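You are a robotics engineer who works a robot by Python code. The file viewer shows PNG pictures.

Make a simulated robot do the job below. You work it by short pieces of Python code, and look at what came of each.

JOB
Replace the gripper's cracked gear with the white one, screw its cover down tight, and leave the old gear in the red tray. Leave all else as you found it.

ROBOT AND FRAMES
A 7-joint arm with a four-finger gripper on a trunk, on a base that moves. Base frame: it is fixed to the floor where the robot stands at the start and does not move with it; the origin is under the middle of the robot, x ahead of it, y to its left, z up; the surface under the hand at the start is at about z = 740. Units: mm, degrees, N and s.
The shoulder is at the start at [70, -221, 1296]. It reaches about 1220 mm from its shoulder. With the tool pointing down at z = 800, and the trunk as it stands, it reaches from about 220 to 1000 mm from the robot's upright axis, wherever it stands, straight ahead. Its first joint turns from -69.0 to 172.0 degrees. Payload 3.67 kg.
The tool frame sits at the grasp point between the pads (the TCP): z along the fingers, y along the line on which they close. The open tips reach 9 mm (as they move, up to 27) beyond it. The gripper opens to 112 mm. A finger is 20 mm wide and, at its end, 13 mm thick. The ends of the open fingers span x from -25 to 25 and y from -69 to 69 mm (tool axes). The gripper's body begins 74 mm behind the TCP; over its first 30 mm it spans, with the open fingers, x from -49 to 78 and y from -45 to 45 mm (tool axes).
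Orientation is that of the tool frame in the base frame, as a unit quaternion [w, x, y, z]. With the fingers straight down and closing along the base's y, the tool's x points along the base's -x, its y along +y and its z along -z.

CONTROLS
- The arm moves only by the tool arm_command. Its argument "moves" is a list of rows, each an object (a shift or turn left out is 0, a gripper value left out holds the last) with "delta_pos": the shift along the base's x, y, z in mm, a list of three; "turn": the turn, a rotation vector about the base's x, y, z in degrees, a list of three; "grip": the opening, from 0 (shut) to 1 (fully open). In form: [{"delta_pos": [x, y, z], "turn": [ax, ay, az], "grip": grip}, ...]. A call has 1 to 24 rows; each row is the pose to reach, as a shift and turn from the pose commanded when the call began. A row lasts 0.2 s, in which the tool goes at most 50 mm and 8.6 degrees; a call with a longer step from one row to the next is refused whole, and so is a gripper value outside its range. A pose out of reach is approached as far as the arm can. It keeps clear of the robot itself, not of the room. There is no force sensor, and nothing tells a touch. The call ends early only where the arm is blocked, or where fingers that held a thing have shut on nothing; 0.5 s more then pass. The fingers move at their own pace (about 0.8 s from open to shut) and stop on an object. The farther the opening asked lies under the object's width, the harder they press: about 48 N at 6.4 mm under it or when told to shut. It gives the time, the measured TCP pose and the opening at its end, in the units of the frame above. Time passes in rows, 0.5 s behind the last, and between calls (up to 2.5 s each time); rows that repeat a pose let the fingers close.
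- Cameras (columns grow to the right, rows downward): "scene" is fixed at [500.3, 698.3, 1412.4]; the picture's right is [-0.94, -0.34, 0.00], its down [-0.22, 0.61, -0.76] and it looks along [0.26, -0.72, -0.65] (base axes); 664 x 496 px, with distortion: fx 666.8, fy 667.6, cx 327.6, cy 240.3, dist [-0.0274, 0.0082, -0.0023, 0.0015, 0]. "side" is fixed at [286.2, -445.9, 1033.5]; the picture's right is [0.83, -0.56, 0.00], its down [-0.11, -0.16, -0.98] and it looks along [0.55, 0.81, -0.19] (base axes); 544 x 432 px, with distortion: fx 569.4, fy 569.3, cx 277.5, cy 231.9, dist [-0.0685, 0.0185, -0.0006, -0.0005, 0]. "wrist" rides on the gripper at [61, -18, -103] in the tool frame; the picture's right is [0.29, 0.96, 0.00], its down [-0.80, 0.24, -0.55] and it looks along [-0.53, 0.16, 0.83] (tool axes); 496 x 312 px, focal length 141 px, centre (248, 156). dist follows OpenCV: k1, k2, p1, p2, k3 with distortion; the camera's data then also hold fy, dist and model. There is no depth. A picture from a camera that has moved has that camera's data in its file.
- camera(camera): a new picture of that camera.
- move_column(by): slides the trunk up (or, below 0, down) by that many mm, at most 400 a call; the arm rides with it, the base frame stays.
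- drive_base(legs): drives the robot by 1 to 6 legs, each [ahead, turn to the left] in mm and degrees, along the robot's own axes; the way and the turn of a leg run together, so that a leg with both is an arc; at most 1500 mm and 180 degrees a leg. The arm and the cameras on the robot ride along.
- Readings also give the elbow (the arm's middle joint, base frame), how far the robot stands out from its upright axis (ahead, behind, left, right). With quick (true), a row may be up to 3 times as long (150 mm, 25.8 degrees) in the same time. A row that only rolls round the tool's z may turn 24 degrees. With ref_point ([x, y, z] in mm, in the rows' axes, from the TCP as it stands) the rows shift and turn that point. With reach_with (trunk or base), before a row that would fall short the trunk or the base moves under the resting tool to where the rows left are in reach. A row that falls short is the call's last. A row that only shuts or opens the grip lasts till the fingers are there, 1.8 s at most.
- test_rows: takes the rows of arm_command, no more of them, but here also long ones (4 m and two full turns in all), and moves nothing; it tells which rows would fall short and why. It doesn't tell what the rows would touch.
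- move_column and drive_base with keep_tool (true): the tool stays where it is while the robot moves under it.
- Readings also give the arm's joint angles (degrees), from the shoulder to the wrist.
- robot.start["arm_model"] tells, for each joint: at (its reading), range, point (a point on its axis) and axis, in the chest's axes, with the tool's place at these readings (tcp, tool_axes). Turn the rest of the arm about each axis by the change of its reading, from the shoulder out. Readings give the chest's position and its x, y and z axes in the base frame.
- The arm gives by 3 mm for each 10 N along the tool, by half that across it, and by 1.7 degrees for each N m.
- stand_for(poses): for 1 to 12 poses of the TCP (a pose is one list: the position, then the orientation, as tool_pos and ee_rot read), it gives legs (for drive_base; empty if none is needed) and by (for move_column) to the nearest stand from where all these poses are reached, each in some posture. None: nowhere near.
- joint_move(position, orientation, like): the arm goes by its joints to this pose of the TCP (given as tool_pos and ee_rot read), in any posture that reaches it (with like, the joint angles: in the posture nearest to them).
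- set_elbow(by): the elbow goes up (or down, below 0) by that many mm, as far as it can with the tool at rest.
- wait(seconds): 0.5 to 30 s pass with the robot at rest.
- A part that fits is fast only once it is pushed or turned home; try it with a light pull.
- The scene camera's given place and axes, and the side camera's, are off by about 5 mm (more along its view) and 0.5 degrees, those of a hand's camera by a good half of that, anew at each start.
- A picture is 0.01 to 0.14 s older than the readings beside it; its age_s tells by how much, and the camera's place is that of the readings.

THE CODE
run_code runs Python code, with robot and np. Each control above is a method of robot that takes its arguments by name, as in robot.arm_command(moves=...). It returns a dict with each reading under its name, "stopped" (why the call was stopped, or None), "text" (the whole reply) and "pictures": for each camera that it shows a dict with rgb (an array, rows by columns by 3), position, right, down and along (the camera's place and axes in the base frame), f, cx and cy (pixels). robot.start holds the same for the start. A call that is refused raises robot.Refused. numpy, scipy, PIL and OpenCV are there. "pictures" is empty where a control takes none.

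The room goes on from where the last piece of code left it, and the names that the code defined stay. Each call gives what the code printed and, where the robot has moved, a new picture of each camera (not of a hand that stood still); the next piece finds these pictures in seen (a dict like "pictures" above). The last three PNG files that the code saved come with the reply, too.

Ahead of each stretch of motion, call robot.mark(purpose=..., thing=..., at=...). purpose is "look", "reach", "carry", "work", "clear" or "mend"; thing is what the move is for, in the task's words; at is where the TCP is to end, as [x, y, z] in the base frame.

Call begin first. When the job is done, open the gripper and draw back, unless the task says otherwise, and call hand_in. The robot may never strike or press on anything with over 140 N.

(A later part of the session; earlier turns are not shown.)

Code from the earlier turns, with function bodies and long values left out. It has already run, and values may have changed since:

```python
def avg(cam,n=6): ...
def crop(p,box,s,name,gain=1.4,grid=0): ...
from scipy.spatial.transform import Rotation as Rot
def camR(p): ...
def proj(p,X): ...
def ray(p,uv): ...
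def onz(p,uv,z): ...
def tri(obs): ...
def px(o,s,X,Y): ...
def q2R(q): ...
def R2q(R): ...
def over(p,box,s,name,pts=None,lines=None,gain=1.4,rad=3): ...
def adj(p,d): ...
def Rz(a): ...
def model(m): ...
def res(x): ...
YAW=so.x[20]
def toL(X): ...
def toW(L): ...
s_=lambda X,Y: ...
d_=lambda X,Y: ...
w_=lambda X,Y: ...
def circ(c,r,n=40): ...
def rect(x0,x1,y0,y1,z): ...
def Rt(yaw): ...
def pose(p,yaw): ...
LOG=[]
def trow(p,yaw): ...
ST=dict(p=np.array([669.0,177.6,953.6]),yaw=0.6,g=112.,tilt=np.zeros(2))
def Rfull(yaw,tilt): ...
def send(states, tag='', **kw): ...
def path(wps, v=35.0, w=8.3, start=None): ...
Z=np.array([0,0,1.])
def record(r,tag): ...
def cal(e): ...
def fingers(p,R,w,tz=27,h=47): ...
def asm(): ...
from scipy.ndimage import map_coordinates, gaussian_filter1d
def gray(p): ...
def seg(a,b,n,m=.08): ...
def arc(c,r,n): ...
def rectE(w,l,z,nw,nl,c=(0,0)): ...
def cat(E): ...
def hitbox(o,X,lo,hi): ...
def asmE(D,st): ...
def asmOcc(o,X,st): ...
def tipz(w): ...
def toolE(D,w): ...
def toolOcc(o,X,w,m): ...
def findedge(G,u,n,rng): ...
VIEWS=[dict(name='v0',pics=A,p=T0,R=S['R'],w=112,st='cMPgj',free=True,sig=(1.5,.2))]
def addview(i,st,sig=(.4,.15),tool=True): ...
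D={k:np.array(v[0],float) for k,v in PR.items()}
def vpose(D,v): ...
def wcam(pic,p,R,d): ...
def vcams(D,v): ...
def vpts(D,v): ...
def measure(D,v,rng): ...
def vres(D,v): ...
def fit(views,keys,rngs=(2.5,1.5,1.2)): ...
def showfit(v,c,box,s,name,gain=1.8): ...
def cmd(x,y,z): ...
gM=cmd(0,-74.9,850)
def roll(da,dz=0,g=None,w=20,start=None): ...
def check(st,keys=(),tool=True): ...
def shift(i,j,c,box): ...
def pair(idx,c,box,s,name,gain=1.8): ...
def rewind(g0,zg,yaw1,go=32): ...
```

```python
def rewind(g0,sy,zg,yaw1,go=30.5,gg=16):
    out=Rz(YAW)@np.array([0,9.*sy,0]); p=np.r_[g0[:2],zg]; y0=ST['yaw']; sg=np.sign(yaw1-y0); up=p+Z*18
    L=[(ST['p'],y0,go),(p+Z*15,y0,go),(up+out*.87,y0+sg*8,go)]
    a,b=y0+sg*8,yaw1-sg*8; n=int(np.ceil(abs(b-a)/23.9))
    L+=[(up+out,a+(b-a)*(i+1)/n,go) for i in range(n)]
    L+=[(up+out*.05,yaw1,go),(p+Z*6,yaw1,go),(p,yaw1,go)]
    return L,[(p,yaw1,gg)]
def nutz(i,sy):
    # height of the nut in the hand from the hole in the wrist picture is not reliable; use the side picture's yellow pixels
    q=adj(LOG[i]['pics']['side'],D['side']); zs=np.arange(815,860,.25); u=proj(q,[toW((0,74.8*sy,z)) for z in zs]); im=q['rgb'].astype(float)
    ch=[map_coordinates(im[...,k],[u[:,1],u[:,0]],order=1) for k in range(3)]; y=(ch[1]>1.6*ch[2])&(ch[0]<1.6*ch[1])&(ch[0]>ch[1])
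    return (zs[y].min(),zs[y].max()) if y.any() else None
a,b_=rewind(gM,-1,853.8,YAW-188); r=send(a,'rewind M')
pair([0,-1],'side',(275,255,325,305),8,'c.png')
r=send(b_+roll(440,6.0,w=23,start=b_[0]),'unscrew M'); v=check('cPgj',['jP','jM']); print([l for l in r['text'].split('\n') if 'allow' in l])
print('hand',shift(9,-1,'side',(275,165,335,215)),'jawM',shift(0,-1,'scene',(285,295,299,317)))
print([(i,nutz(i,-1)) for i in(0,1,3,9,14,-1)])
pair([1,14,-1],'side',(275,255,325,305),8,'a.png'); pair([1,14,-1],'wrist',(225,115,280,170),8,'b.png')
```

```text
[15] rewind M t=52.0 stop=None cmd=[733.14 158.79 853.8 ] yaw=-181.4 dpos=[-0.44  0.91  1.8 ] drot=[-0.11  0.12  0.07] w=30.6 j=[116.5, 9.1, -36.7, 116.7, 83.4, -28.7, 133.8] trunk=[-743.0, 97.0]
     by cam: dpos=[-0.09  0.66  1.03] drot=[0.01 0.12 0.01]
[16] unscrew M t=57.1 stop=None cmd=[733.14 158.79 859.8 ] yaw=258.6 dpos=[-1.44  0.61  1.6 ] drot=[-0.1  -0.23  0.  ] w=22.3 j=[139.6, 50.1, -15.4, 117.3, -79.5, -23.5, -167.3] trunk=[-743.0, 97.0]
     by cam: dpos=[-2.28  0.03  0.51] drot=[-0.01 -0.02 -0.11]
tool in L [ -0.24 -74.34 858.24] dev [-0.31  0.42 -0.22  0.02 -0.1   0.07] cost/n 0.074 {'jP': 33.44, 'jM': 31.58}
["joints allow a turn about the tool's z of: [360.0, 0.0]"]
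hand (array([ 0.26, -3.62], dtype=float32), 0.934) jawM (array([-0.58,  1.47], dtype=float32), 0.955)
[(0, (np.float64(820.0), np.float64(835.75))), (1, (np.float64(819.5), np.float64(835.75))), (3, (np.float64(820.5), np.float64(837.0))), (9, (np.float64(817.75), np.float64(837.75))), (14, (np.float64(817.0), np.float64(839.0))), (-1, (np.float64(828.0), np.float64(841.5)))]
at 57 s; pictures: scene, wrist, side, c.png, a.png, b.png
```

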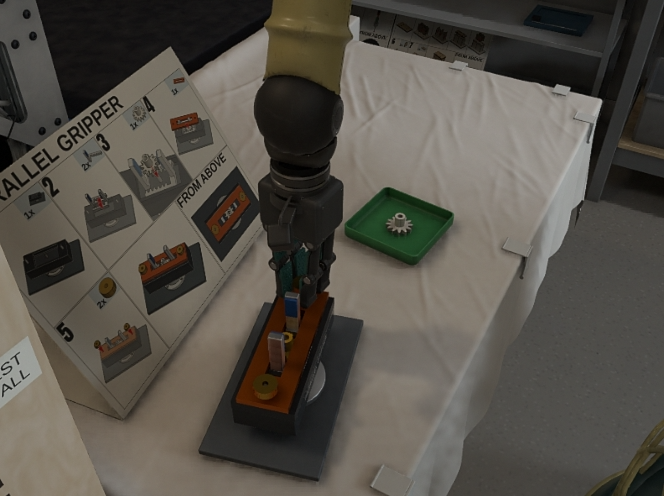

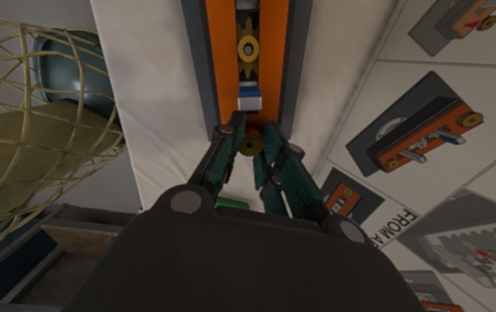

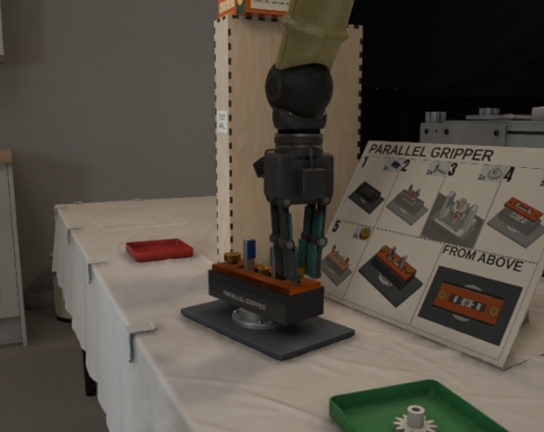

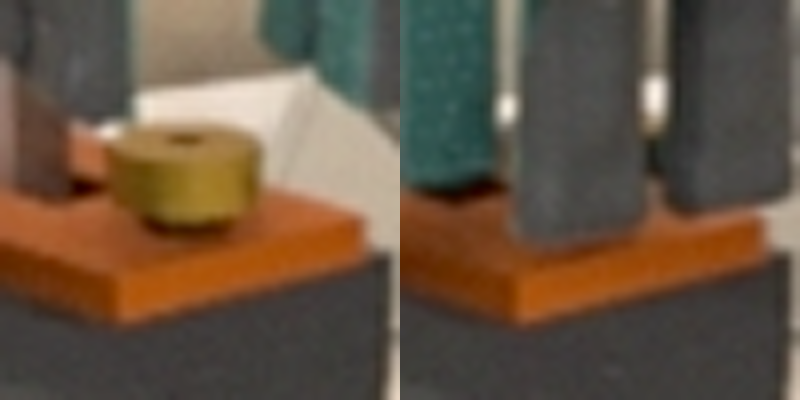

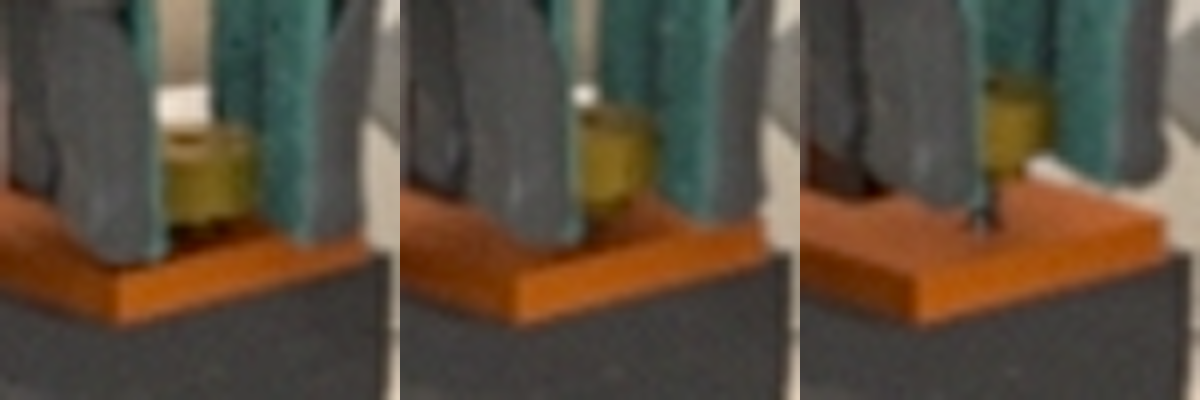

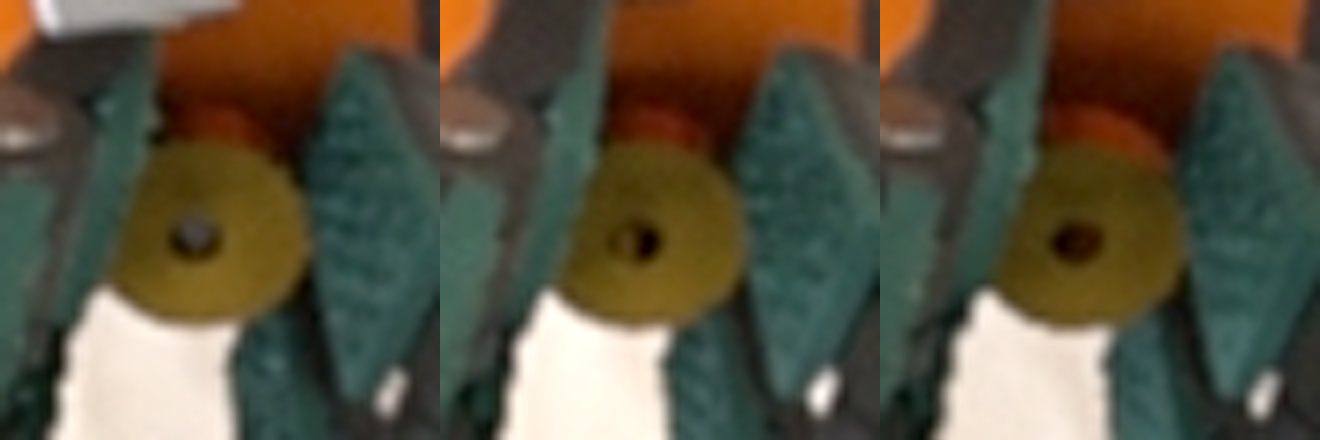

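```python
parkM=cmd(10,-170,769.6)
robot.mark(purpose='carry',thing="the cover's first thumb nut",at=list(parkM))
y=ST['yaw']; s1=(ST['p']+Z*12,y-4,16)
pl=[s1]+path([(cmd(2,-95,885),y-14,16),(cmd(9,-160,865),y-38,16),(parkM+Z*45,y-58,16),(parkM+Z*5,y-72,16)],v=28,start=s1)+[(parkM,y-72,16)]
r=send(pl,'park M'); v=check('cPgj',['jP','jM'])
pair([-1],'side',(300,280,420,380),8,'a.png'); pair([16,-1],'wrist',(225,115,280,170),8,'b.png')
```

```text
[17] park M t=60.0 stop=None cmd=[753.93  65.45 770.6 ] yaw=186.6 dpos=[-1.33 -1.15  1.5 ] drot=[-0.22 -0.13  0.1 ] w=22.3 j=[124.4, 44.3, -24.1, 112.8, -60.8, -1.7, -114.3] trunk=[-743.0, 97.0]
     by cam: dpos=[ 1.78 -0.77 -1.61] drot=[-0.02 -0.21 -0.06]
tool in L [  10.3  -170.29  769.59] dev [ 0.41 -0.29  0.27  0.03  0.04 -0.23] cost/n 0.065 {'jP': 33.37, 'jM': 31.23}
at 60 s; pictures: scene, wrist, side, a.png, b.png
```

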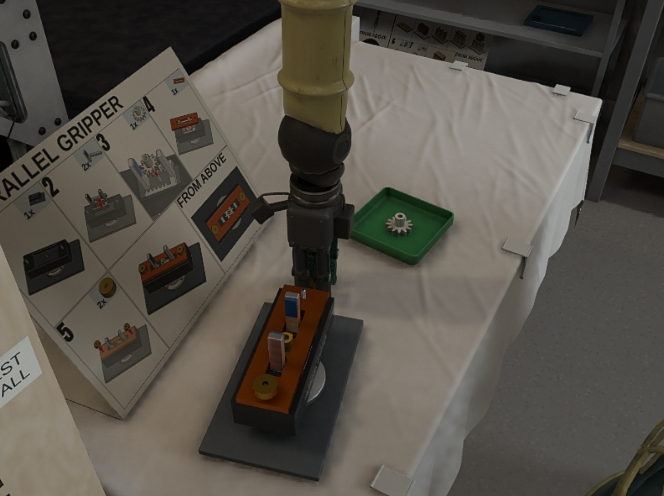

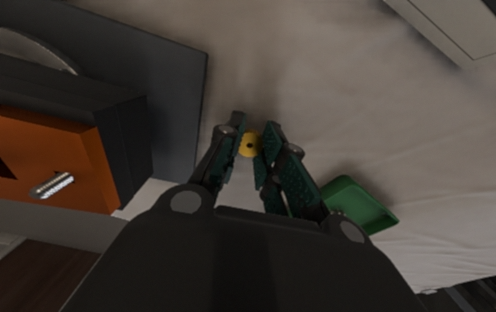

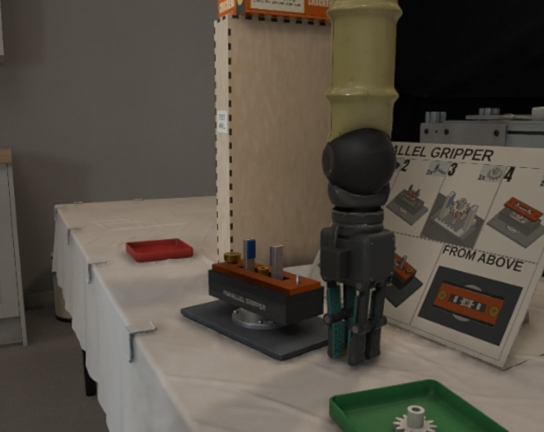

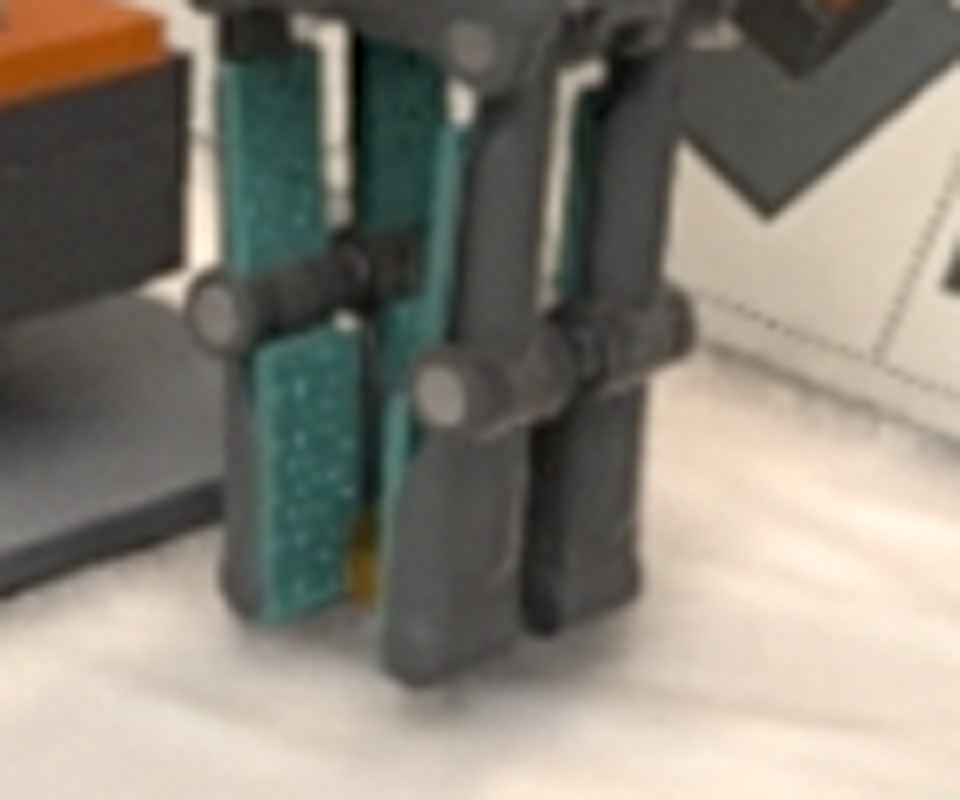

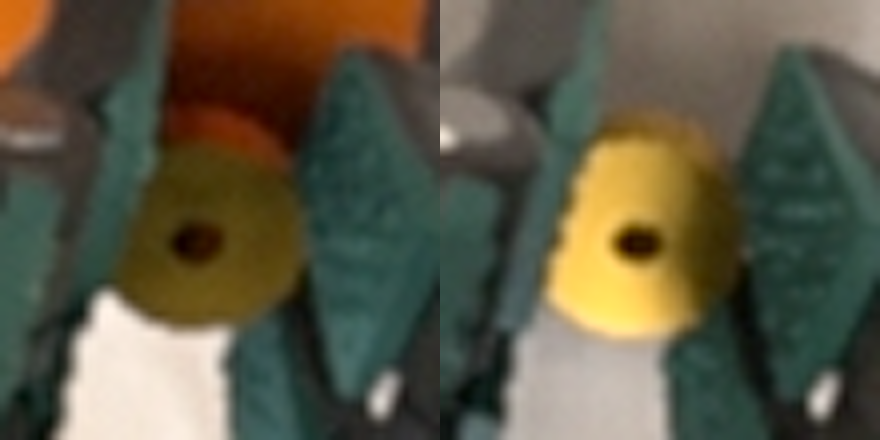

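```python
robot.mark(purpose='clear',thing="the cover's first thumb nut",at=list(parkM+Z*25))
y=ST['yaw']
r=send([(parkM,y,33),(parkM+Z*22,y-2,33)],'release M')
gP=cmd(0,74.8,850)
robot.mark(purpose='reach',thing="the cover's second thumb nut",at=list(gP))
y1=YAW-182
pl=path([(cmd(10,-165,850),y-50,32),(cmd(6,-110,912),y-135,31),(cmd(2,0,920),y-250,31),(cmd(0,72,908),y1+12,30.5),(cmd(0,76,892),y1,30.5),(cmd(0,75.5,868),y1,30.5)],v=28,w=20)
print(len(pl)); r=send(pl,'hover P',quick=True); print([l for l in r['text'].split('\n') if 'allow' in l])
v=check('cPgj',['jP','jM'])
showfit(v,'side',(190,180,380,380),5,'a.png'); showfit(v,'wrist',(170,60,360,210),6,'c.png')
```

```text
[18] release M t=61.2 stop=None cmd=[753.93  65.45 792.6 ] yaw=184.6 dpos=[-0.13 -0.55 -0.8 ] drot=[-0.11 -0.12  0.03] w=32.7 j=[128.5, 44.8, -25.8, 114.3, -60.4, -3.7, -113.8] trunk=[-743.0, 97.0]
     by cam: dpos=[-0.06  0.36 -0.87] drot=[ 0.04 -0.05 -0.12]
21
[19] hover P t=66.5 stop=None cmd=[715.97 308.2  869.  ] yaw=-175.4 dpos=[-1.47 -0.8   0.8 ] drot=[-0.22 -0.12 -0.08] w=29.8 j=[110.6, -9.9, -39.8, 109.6, 81.2, -40.6, 149.9] trunk=[-743.0, 97.0]
     by cam: dpos=[-0.51  0.13 -0.43] drot=[ 0.   -0.13 -0.21]
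["joints allow a turn about the tool's z of: [20.0, -360.0]"]
tool in L [ -0.62  75.51 866.83] dev [-0.64 -0.18 -0.71  0.16 -0.17  0.  ] cost/n 0.078 {'jP': 32.98, 'jM': 31.62}
at 67 s; pictures: scene, wrist, side, a.png, c.png
```

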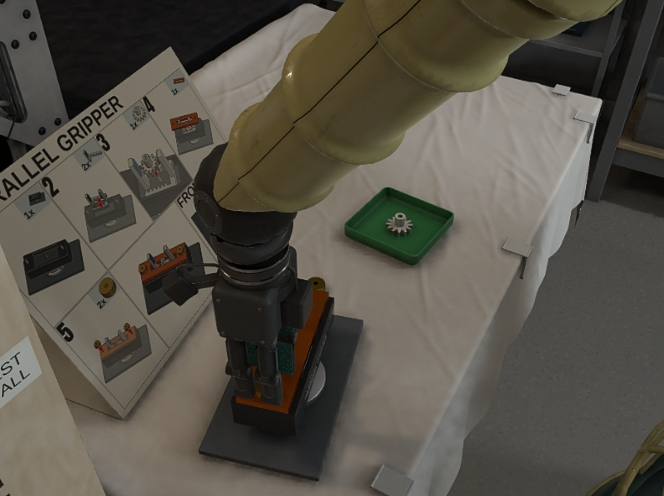

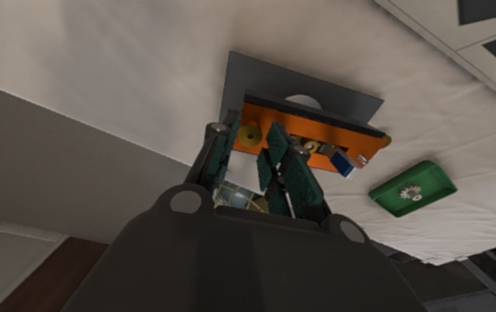

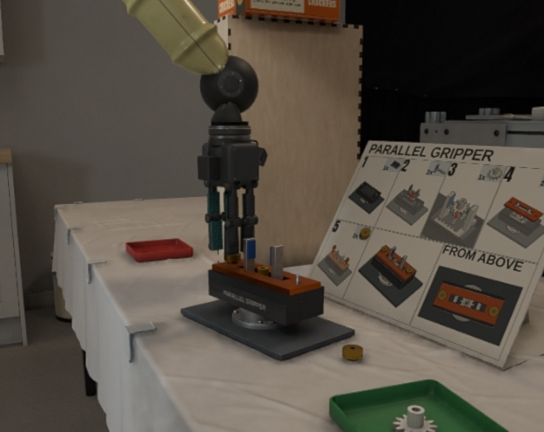

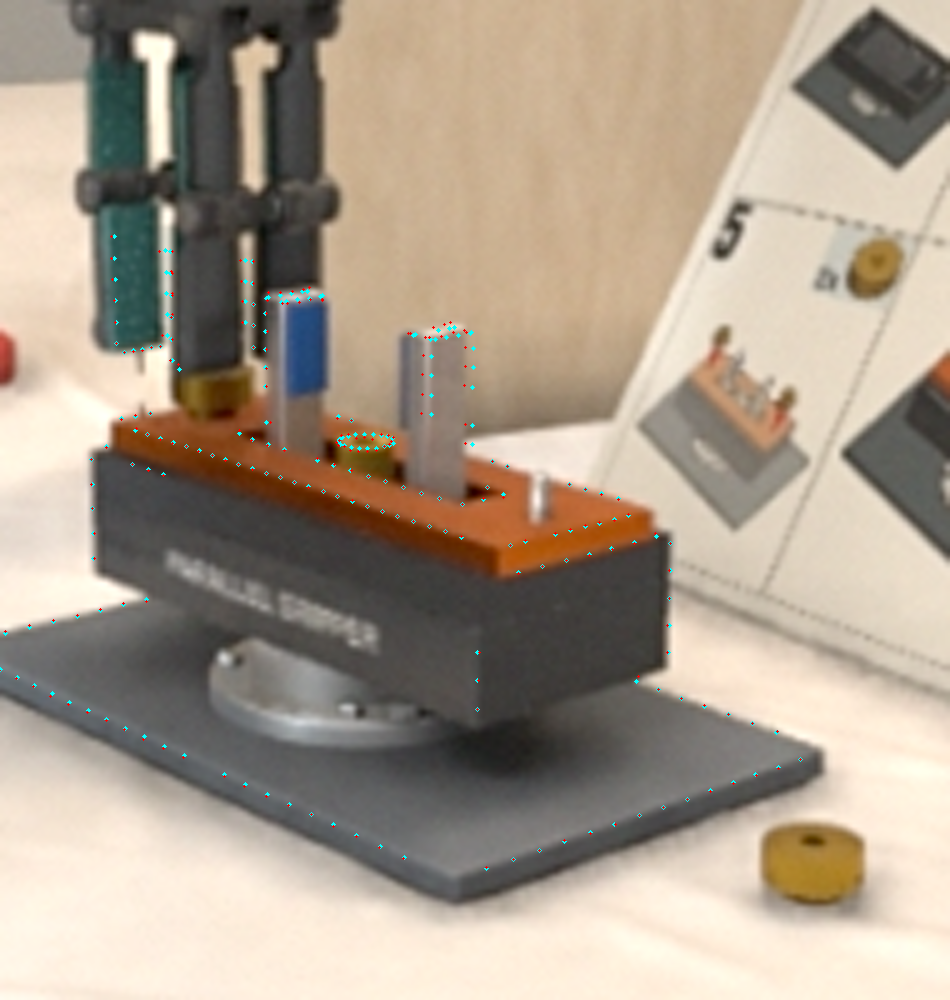

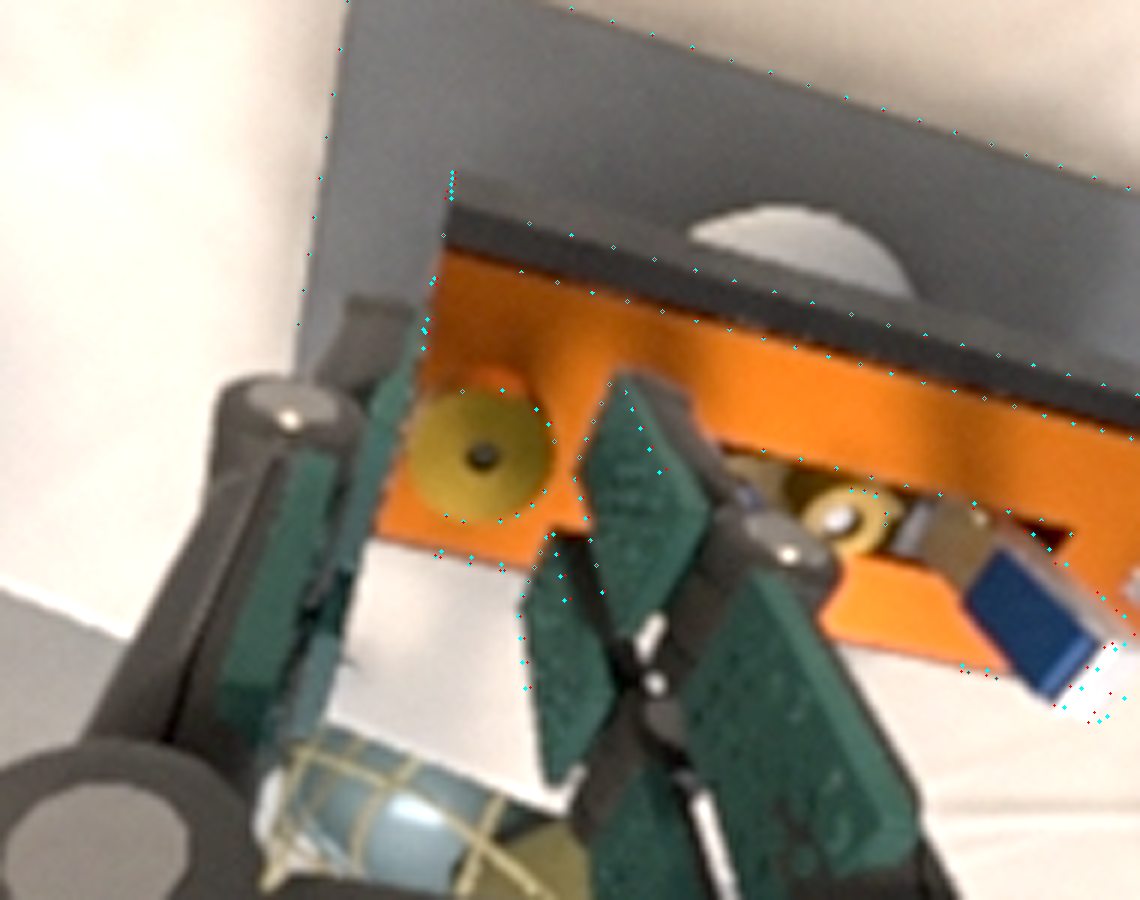

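```python
gP=cmd(0.4,74.9,850.3); y1=ST['yaw']
r=send([(gP+Z*5,y1,30.5),(gP,y1,30.5),(gP,y1,16)],'grasp P'); v=check('cPgj')
print(robot.test_rows(moves=[dict(turn=[float(a) for a in Rot.from_euler('z',t,degrees=True).as_rotvec(degrees=True)]) for t in np.arange(40,445,40)])['text'])
robot.mark(purpose='work',thing="the cover's second thumb nut",at=list(gP))
r=send(roll(442,1.2,w=21),'unscrew P'); v=check('cgj',['jP','jM']); print([l for l in r['text'].split('\n') if 'allow' in l])
print('jawP side',shift(0,-1,'side',(246,236,258,262)))
pair([19,-1],'side',(200,200,290,290),6,'a.png'); pair([-2,-1],'wrist',(215,10,290,170),6,'b.png')
```

```text
[20] grasp P t=68.2 stop=None cmd=[716.44 307.65 851.3 ] yaw=-175.4 dpos=[-1.04  1.05 -0.5 ] drot=[-0.23 -0.01  0.03] w=21.8 j=[109.2, -8.9, -38.9, 108.6, 82.1, -39.5, 149.2] trunk=[-743.0, 97.0]
     by cam: dpos=[-1.16  1.04 -0.33] drot=[-0.16  0.1  -0.16]
tool in L [  0.44  74.49 848.74] dev [ 0.07 -0.51 -1.09  0.31 -0.18  0.05] cost/n 0.075 {}
would fall short: row 5, 6, 7, 8, 9 (row 5: joint 7 at its end (1 is at the shoulder); short by 0.0 mm and 135.0 degrees; another posture of the arm reaches the last pose; with reach_with the robot looks for a place from which the rows are in reach)
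[21] unscrew P t=73.4 stop=None cmd=[716.44 307.65 852.5 ] yaw=266.6 dpos=[-0.34 -0.55 -0.6 ] drot=[ 0.07 -0.25  0.45] w=21.8 j=[126.1, 42.6, 3.2, 109.0, -71.6, -27.9, -172.3] trunk=[-743.0, 97.0]
     by cam: dpos=[-1.07 -0.97 -0.99] drot=[ 0.15 -0.28  0.34]
tool in L [  0.09  74.73 851.52] dev [-0.31 -0.31  0.49 -0.1   0.1  -0.01] cost/n 0.061 {'jP': 33.58, 'jM': 33.45}
["joints allow a turn about the tool's z of: [360.0, 0.0]"]
jawP side (array([-0.15,  1.27], dtype=float32), 0.898)
at 73 s; pictures: scene, wrist, side, a.png, b.png
```

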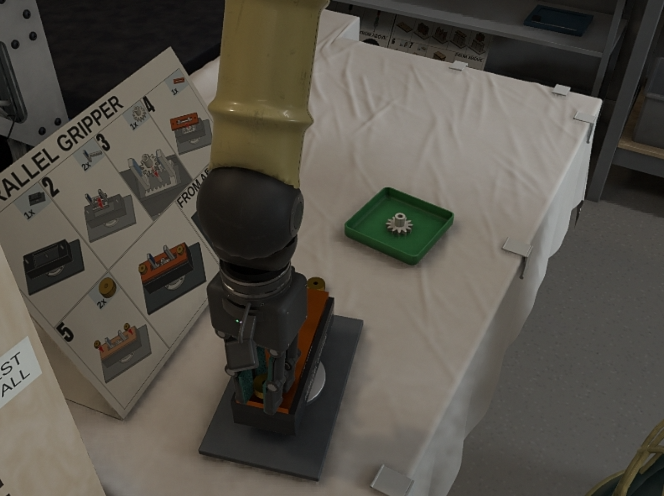

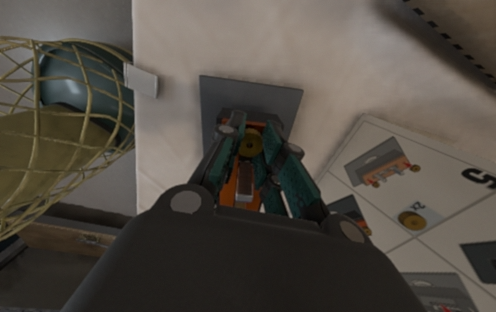

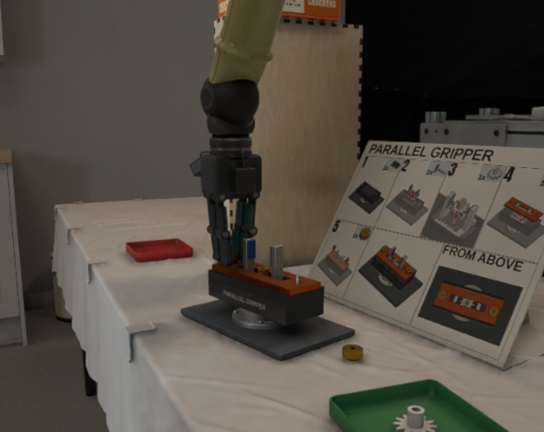

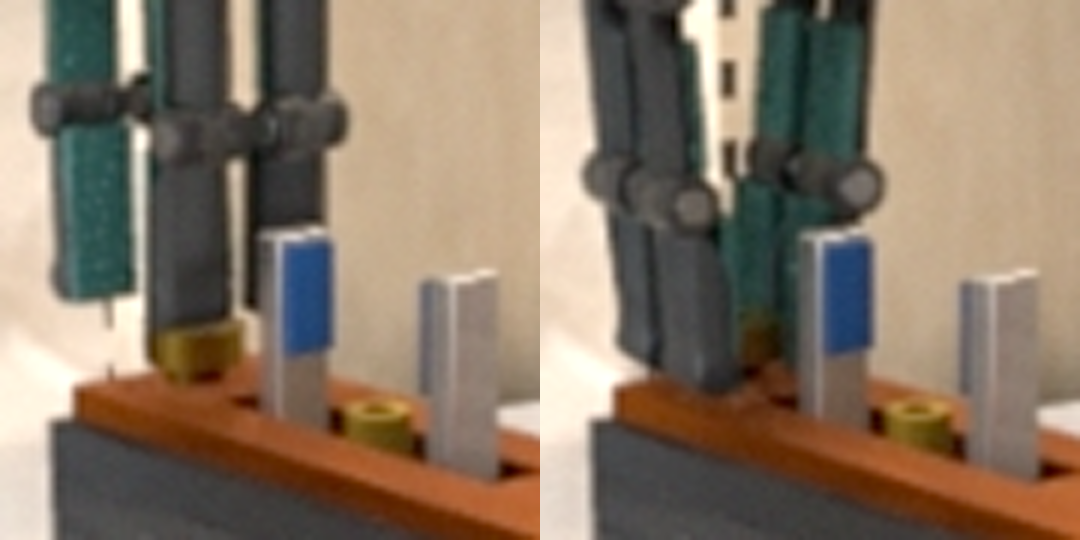

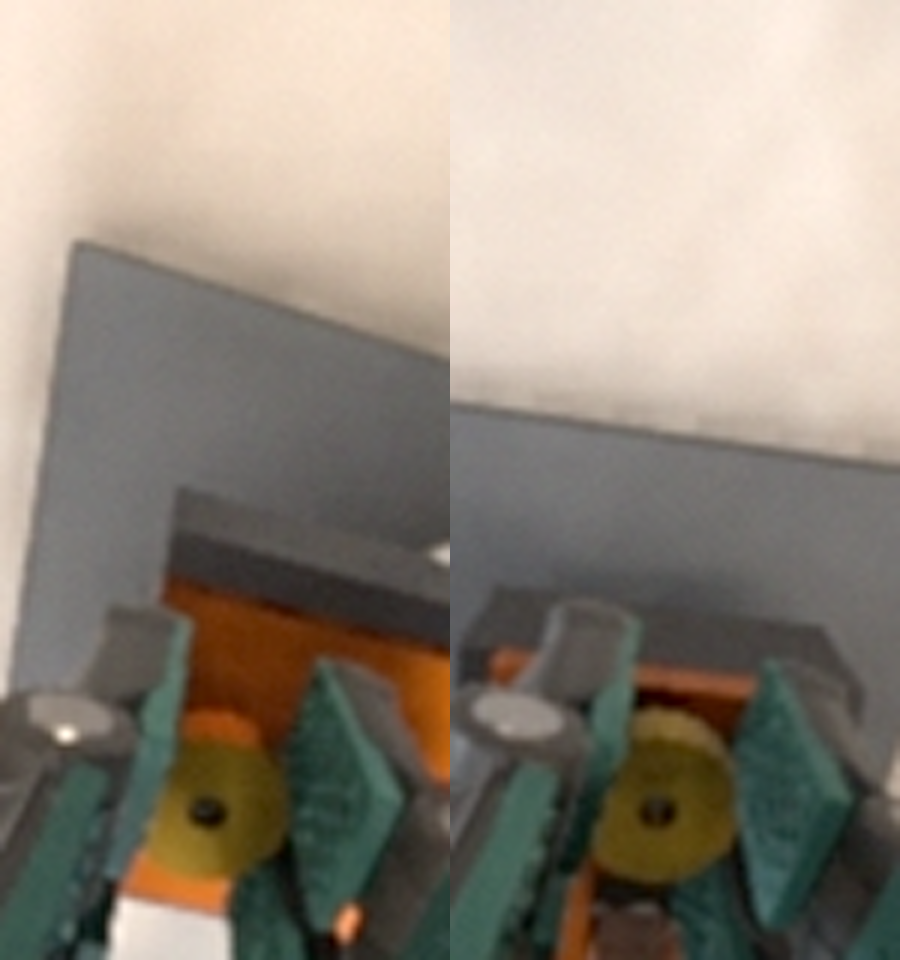

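```python
for zg,dz in((852.0,1.2),(852.8,5.0)):
    a,b_=rewind(gP,1,zg,YAW-184); r=send(a,'rewind P')
    r=send(b_+roll(438,dz,w=22,start=b_[0]),'unscrew P'); v=check('cgj',['jP'])
    print('jawP side',shift(21,-1,'side',(246,240,256,262)),'hand',shift(21,-1,'side',(203,150,262,200)))
pair([21,-3,-1],'side',(210,230,270,290),7,'a.png'); pair([21,-3,-1],'wrist',(225,115,280,170),8,'b.png')
```

```text
[22] rewind P t=78.8 stop=None cmd=[716.44 307.65 852.  ] yaw=-177.4 dpos=[ 0.36  1.65 -0.5 ] drot=[0.11 0.23 0.31] w=30.4 j=[109.5, -8.5, -38.7, 108.5, 81.7, -39.5, 151.1] trunk=[-743.0, 97.0]
     by cam: dpos=[ 0.51  0.27 -2.02] drot=[0.02 0.09 0.12]
[23] unscrew P t=84.0 stop=None cmd=[716.44 307.65 853.2 ] yaw=260.6 dpos=[-0.64 -0.35 -0.6 ] drot=[-0.03 -0.32  0.11] w=21.6 j=[126.3, 41.3, 2.2, 109.0, -69.6, -27.0, -166.9] trunk=[-743.0, 97.0]
     by cam: dpos=[-0.6   0.85 -0.48] drot=[ 0.02 -0.3  -0.03]
tool in L [  0.22  74.81 852.23] dev [-0.18 -0.22  0.5  -0.17  0.08 -0.  ] cost/n 0.074 {'jP': 33.48}
jawP side (array([0.01, 0.02], dtype=float32), 0.997) hand (array([-0.4 , -1.01], dtype=float32), 0.932)
[24] rewind P t=89.5 stop=None cmd=[716.44 307.65 852.8 ] yaw=-177.4 dpos=[ 0.46  1.85 -0.3 ] drot=[-0.34 -0.01  0.2 ] w=30.4 j=[109.3, -9.1, -39.2, 108.5, 81.8, -40.0, 151.5] trunk=[-743.0, 97.0]
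     by cam: dpos=[-0.67  2.6  -0.56] drot=[-0.11  0.    0.04]
[25] unscrew P t=94.8 stop=None cmd=[716.44 307.65 857.8 ] yaw=260.6 dpos=[-0.64  0.25 -4.  ] drot=[-0.09 -0.07  0.36] w=22.1 j=[126.5, 41.2, 1.9, 108.9, -68.4, -26.8, -168.4] trunk=[-743.0, 97.0]
     by cam: dpos=[-1.63  0.56 -4.01] drot=[-0.1   0.19  0.19]
tool in L [  0.49  74.87 855.84] dev [ 0.07 -0.13 -0.49 -0.08 -0.    0.  ] cost/n 0.07 {'jP': 33.35}
jawP side (array([ 0.01, -0.01], dtype=float32), 0.99) hand (array([ 0.11, -1.41], dtype=float32), 0.928)
at 95 s; pictures: scene, wrist, side, a.png, b.png
```

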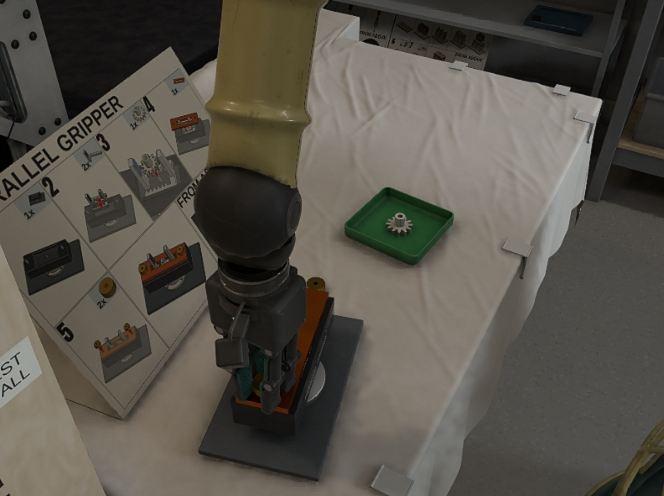

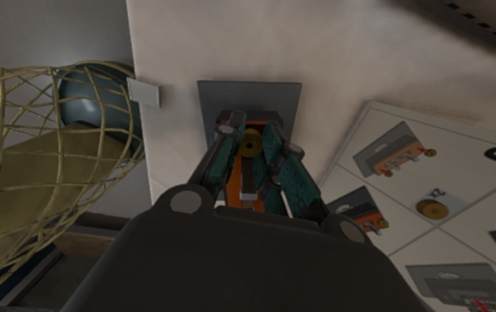

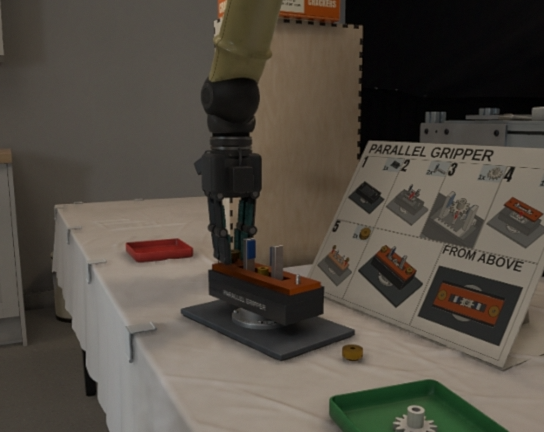

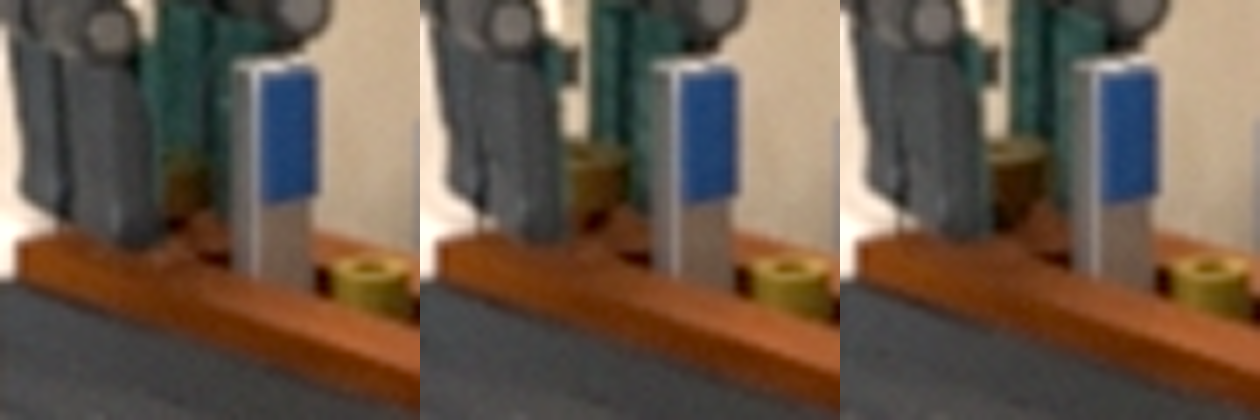

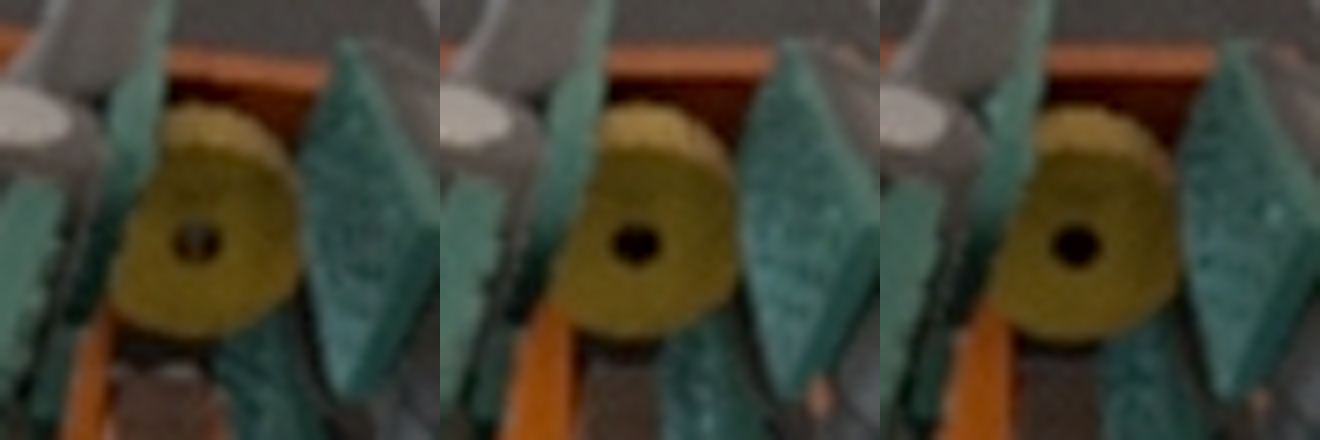

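```python
a,b_=rewind(gP,1,853.8,YAW-184); r=send(a,'rewind P')
r=send(b_+roll(184,5.5,w=22,start=b_[0]),'unscrew P')
lag=lambda e:e['cp'][2]-(e['pos'][2]+e['pw'][2])/2
print('lag',lag(LOG[-1]))
if lag(LOG[-1])>2:
    r=send(roll(90,.5,w=22),'unscrew P'); print('lag',lag(LOG[-1]))
pair([25,-1],'side',(210,230,270,290),7,'a.png'); pair([25,-1],'scene',(220,340,310,430),6,'b.png')
```

```text
[26] rewind P t=100.3 stop=None cmd=[716.44 307.65 853.8 ] yaw=-177.4 dpos=[0.06 0.05 0.9 ] drot=[-0.23 -0.01 -0.03] w=30.7 j=[109.2, -9.5, -39.6, 108.7, 82.2, -40.4, 151.3] trunk=[-743.0, 97.0]
     by cam: dpos=[1.42 1.24 1.75] drot=[-0.1   0.01  0.03]
[27] unscrew P t=103.1 stop=None cmd=[716.44 307.65 859.3 ] yaw=6.6 dpos=[-0.54 -0.45 -0.3 ] drot=[-0.01  0.11 -0.13] w=23.1 j=[120.8, 9.3, -22.1, 109.0, 49.8, -18.9, -13.5] trunk=[-743.0, 97.0]
     by cam: dpos=[-1.02 -0.41 -1.81] drot=[-0.1   0.06 -0.21]
lag 1.0555423765342766
at 103 s; pictures: scene, wrist, side, a.png, b.png
```

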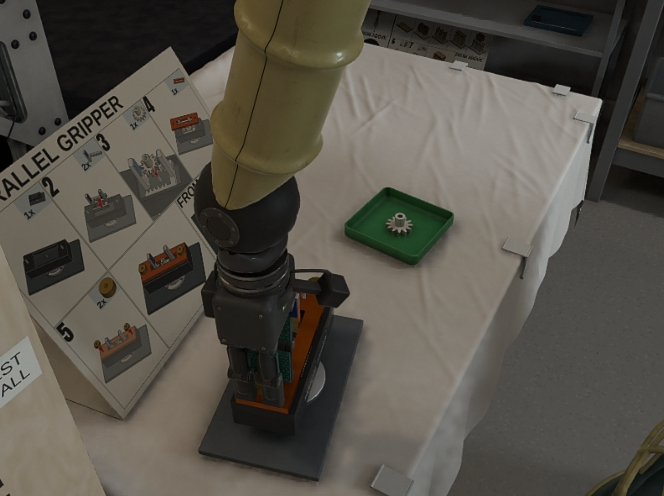

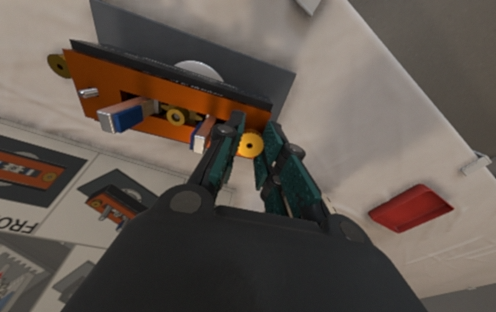

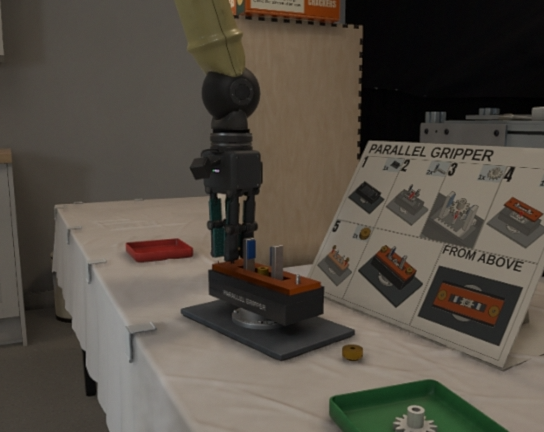

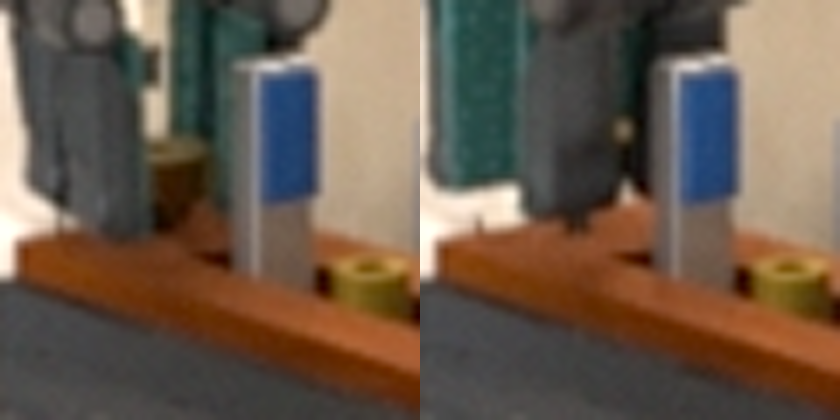

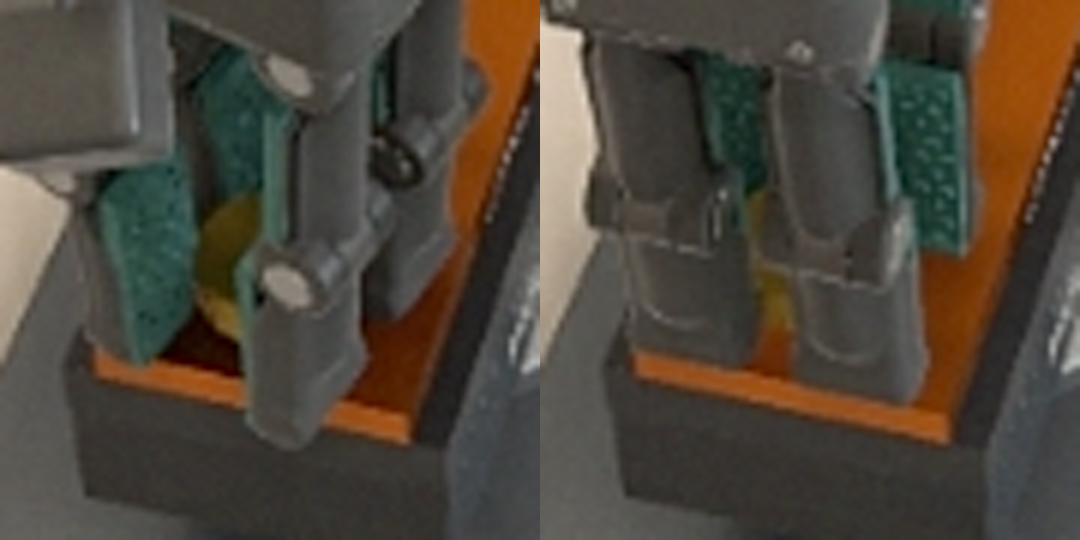

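```python
def V(n): return [v for v in VIEWS if v['name']=='L%d'%n][-1]
q=vcams(D,V(21))['wrist']; print('box base',[onz(q,u,739) for u in[(403,33),(430,58),(480,100)]])
crop(q,(330,0,496,150),6,'c.png',1.8)
parkP=cmd(-15,165,769.0)
robot.mark(purpose='carry',thing="the cover's second thumb nut",at=list(parkP))
y=ST['yaw']; r=send([(ST['p']+Z*5,y,16)],'lift P'); print(shift(-2,-1,'side',(203,150,262,200)))
assert lag(LOG[-1])<2.5
pl=path([(cmd(0,78,872),y+3,16),(cmd(-4,110,878),y+12,16),(cmd(-13,158,858),y+25,16),(parkP+Z*45,y+34,16),(parkP+Z*5,y+40,16)],v=28)+[(parkP,y+40,16)]
r=send(pl,'park P'); v=check('cgj',['jP','jM'])
pair([27,-1],'wrist',(225,115,280,170),8,'b.png')
```

```text
box base [array([870.46, 439.26, 739.  ]), array([924.22, 427.65, 739.  ]), array([1044.64,  404.76,  739.  ])]
[28] lift P t=103.7 stop=None cmd=[716.44 307.65 864.3 ] yaw=6.6 dpos=[ 0.86 -0.25 -0.8 ] drot=[-0.01  0.11 -0.13] w=23.1 j=[121.2, 9.1, -22.4, 109.1, 49.5, -19.3, -13.3] trunk=[-743.0, 97.0]
     by cam: dpos=[ 1.55 -0.76 -0.06] drot=[-0.11  0.01 -0.14]
(array([ 0.66, -3.51], dtype=float32), 0.983)
[29] park P t=106.0 stop=None cmd=[690.86 395.41 770.  ] yaw=46.6 dpos=[-1.26 -0.51 -1.  ] drot=[-0.09  0.21 -0.29] w=23.1 j=[111.0, 8.5, -12.9, 98.5, 35.9, -15.7, -33.3] trunk=[-743.0, 97.0]
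     by cam: dpos=[-0.04 -0.97 -1.78] drot=[-0.14  0.29 -0.37]
tool in L [-15.69 163.89 767.68] dev [-0.52 -1.22 -0.79 -0.03  0.05  0.13] cost/n 0.077 {'jP': 33.19, 'jM': 30.6}
at 106 s; pictures: scene, wrist, side, c.png, b.png
```

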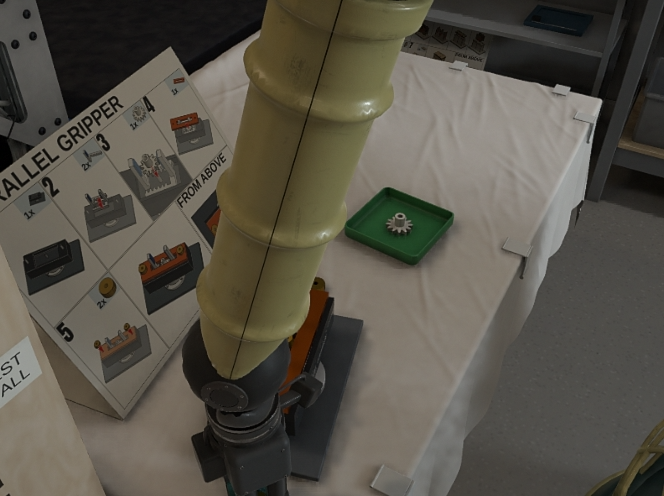

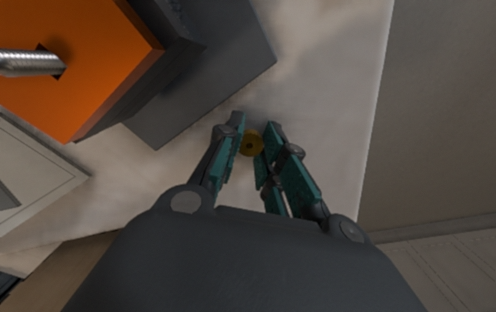

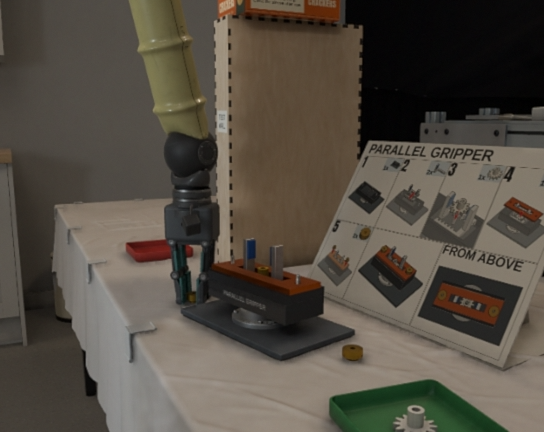

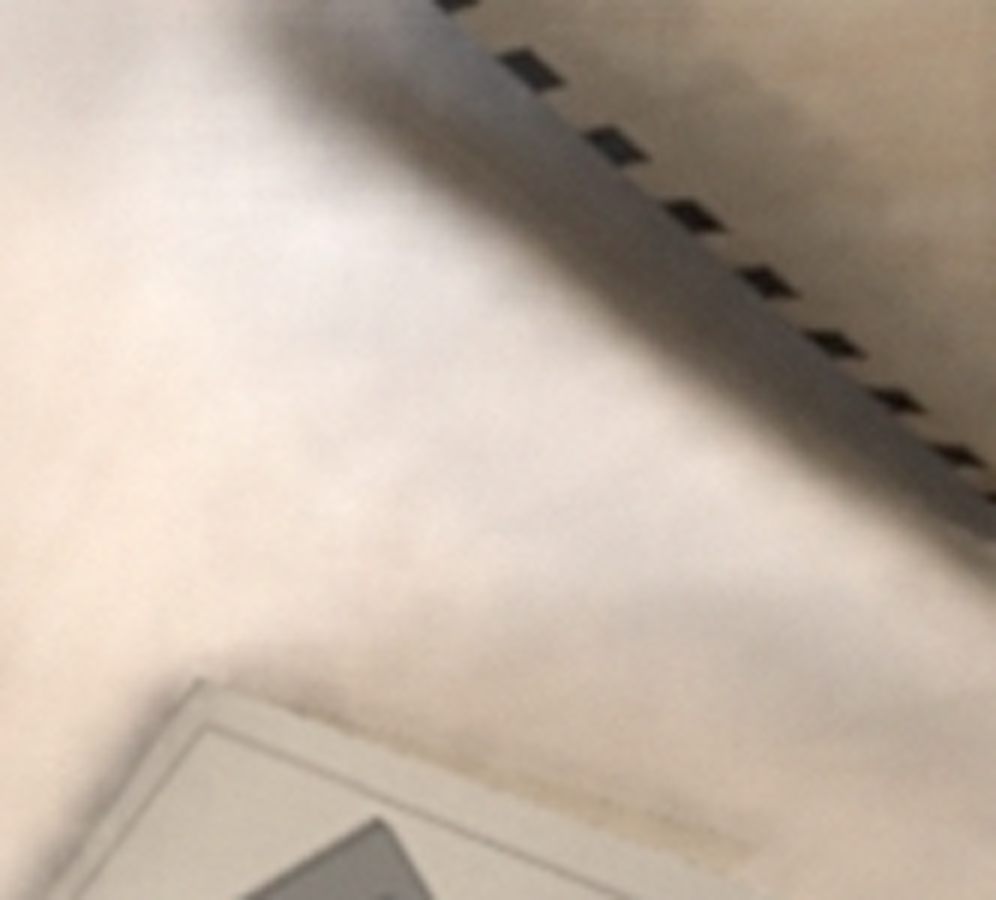

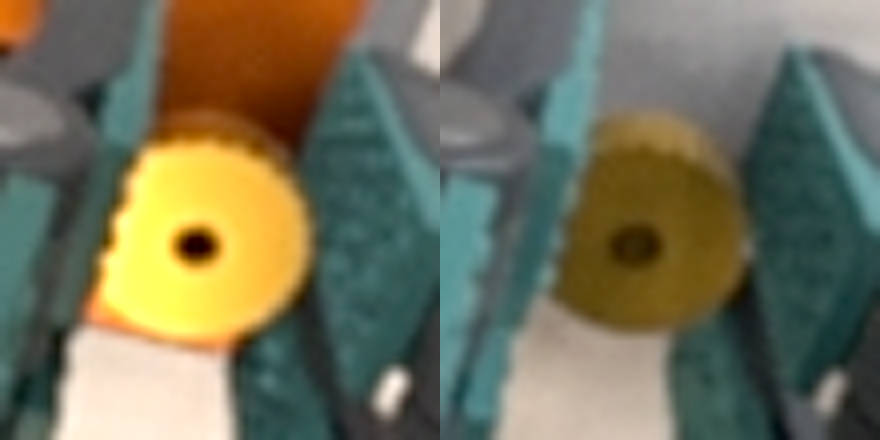

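```python
robot.mark(purpose='clear',thing="the cover's second thumb nut",at=list(parkP+Z*25))
y=ST['yaw']; r=send([(parkP,y,33),(parkP+Z*22,y,33)],'release P')
gC=cmd(0.2,0,838.0); yC=YAW+90
robot.mark(purpose='reach',thing="the cover",at=list(gC))
pl=path([(cmd(-14,160,860),y+12,42),(cmd(-8,100,905),y+32,60),(cmd(0,20,902),yC,68),(gC+Z*35,yC,68),(gC,yC,68)],v=32)
r=send(pl,'at cover'); v=check('cgj',['jP','jM'])
showfit(v,'side',(170,200,340,330),7,'a.png'); showfit(v,'wrist',(150,0,360,230),5,'c.png'); showfit(v,'scene',(220,270,350,440),6,'b.png')
```

```text
[30] release P t=107.2 stop=None cmd=[690.86 395.41 792.  ] yaw=46.6 dpos=[-1.76 -1.91 -0.8 ] drot=[-0.14  0.32 -0.29] w=32.8 j=[113.3, 8.2, -13.6, 100.1, 35.4, -16.4, -33.0] trunk=[-743.0, 97.0]
     by cam: dpos=[ 0.5  -2.46 -1.24] drot=[-0.09  0.29 -0.31]
[31] at cover t=109.8 stop=None cmd=[724.79 233.22 839.  ] yaw=96.6 dpos=[-0.89  0.28 -1.2 ] drot=[-0.17  0.15 -0.07] w=66.7 j=[124.6, 25.5, -17.5, 112.4, 4.9, -8.5, -71.5] trunk=[-743.0, 97.0]
     by cam: dpos=[ 1.32  0.46 -0.72] drot=[-0.1  -0.05 -0.26]
tool in L [  0.51   0.53 836.74] dev [ 0.26  0.47 -0.85  0.13 -0.22  0.14] cost/n 0.096 {'jP': 33.52, 'jM': 30.53}
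at 110 s; pictures: scene, wrist, side, a.png, c.png, b.png
```

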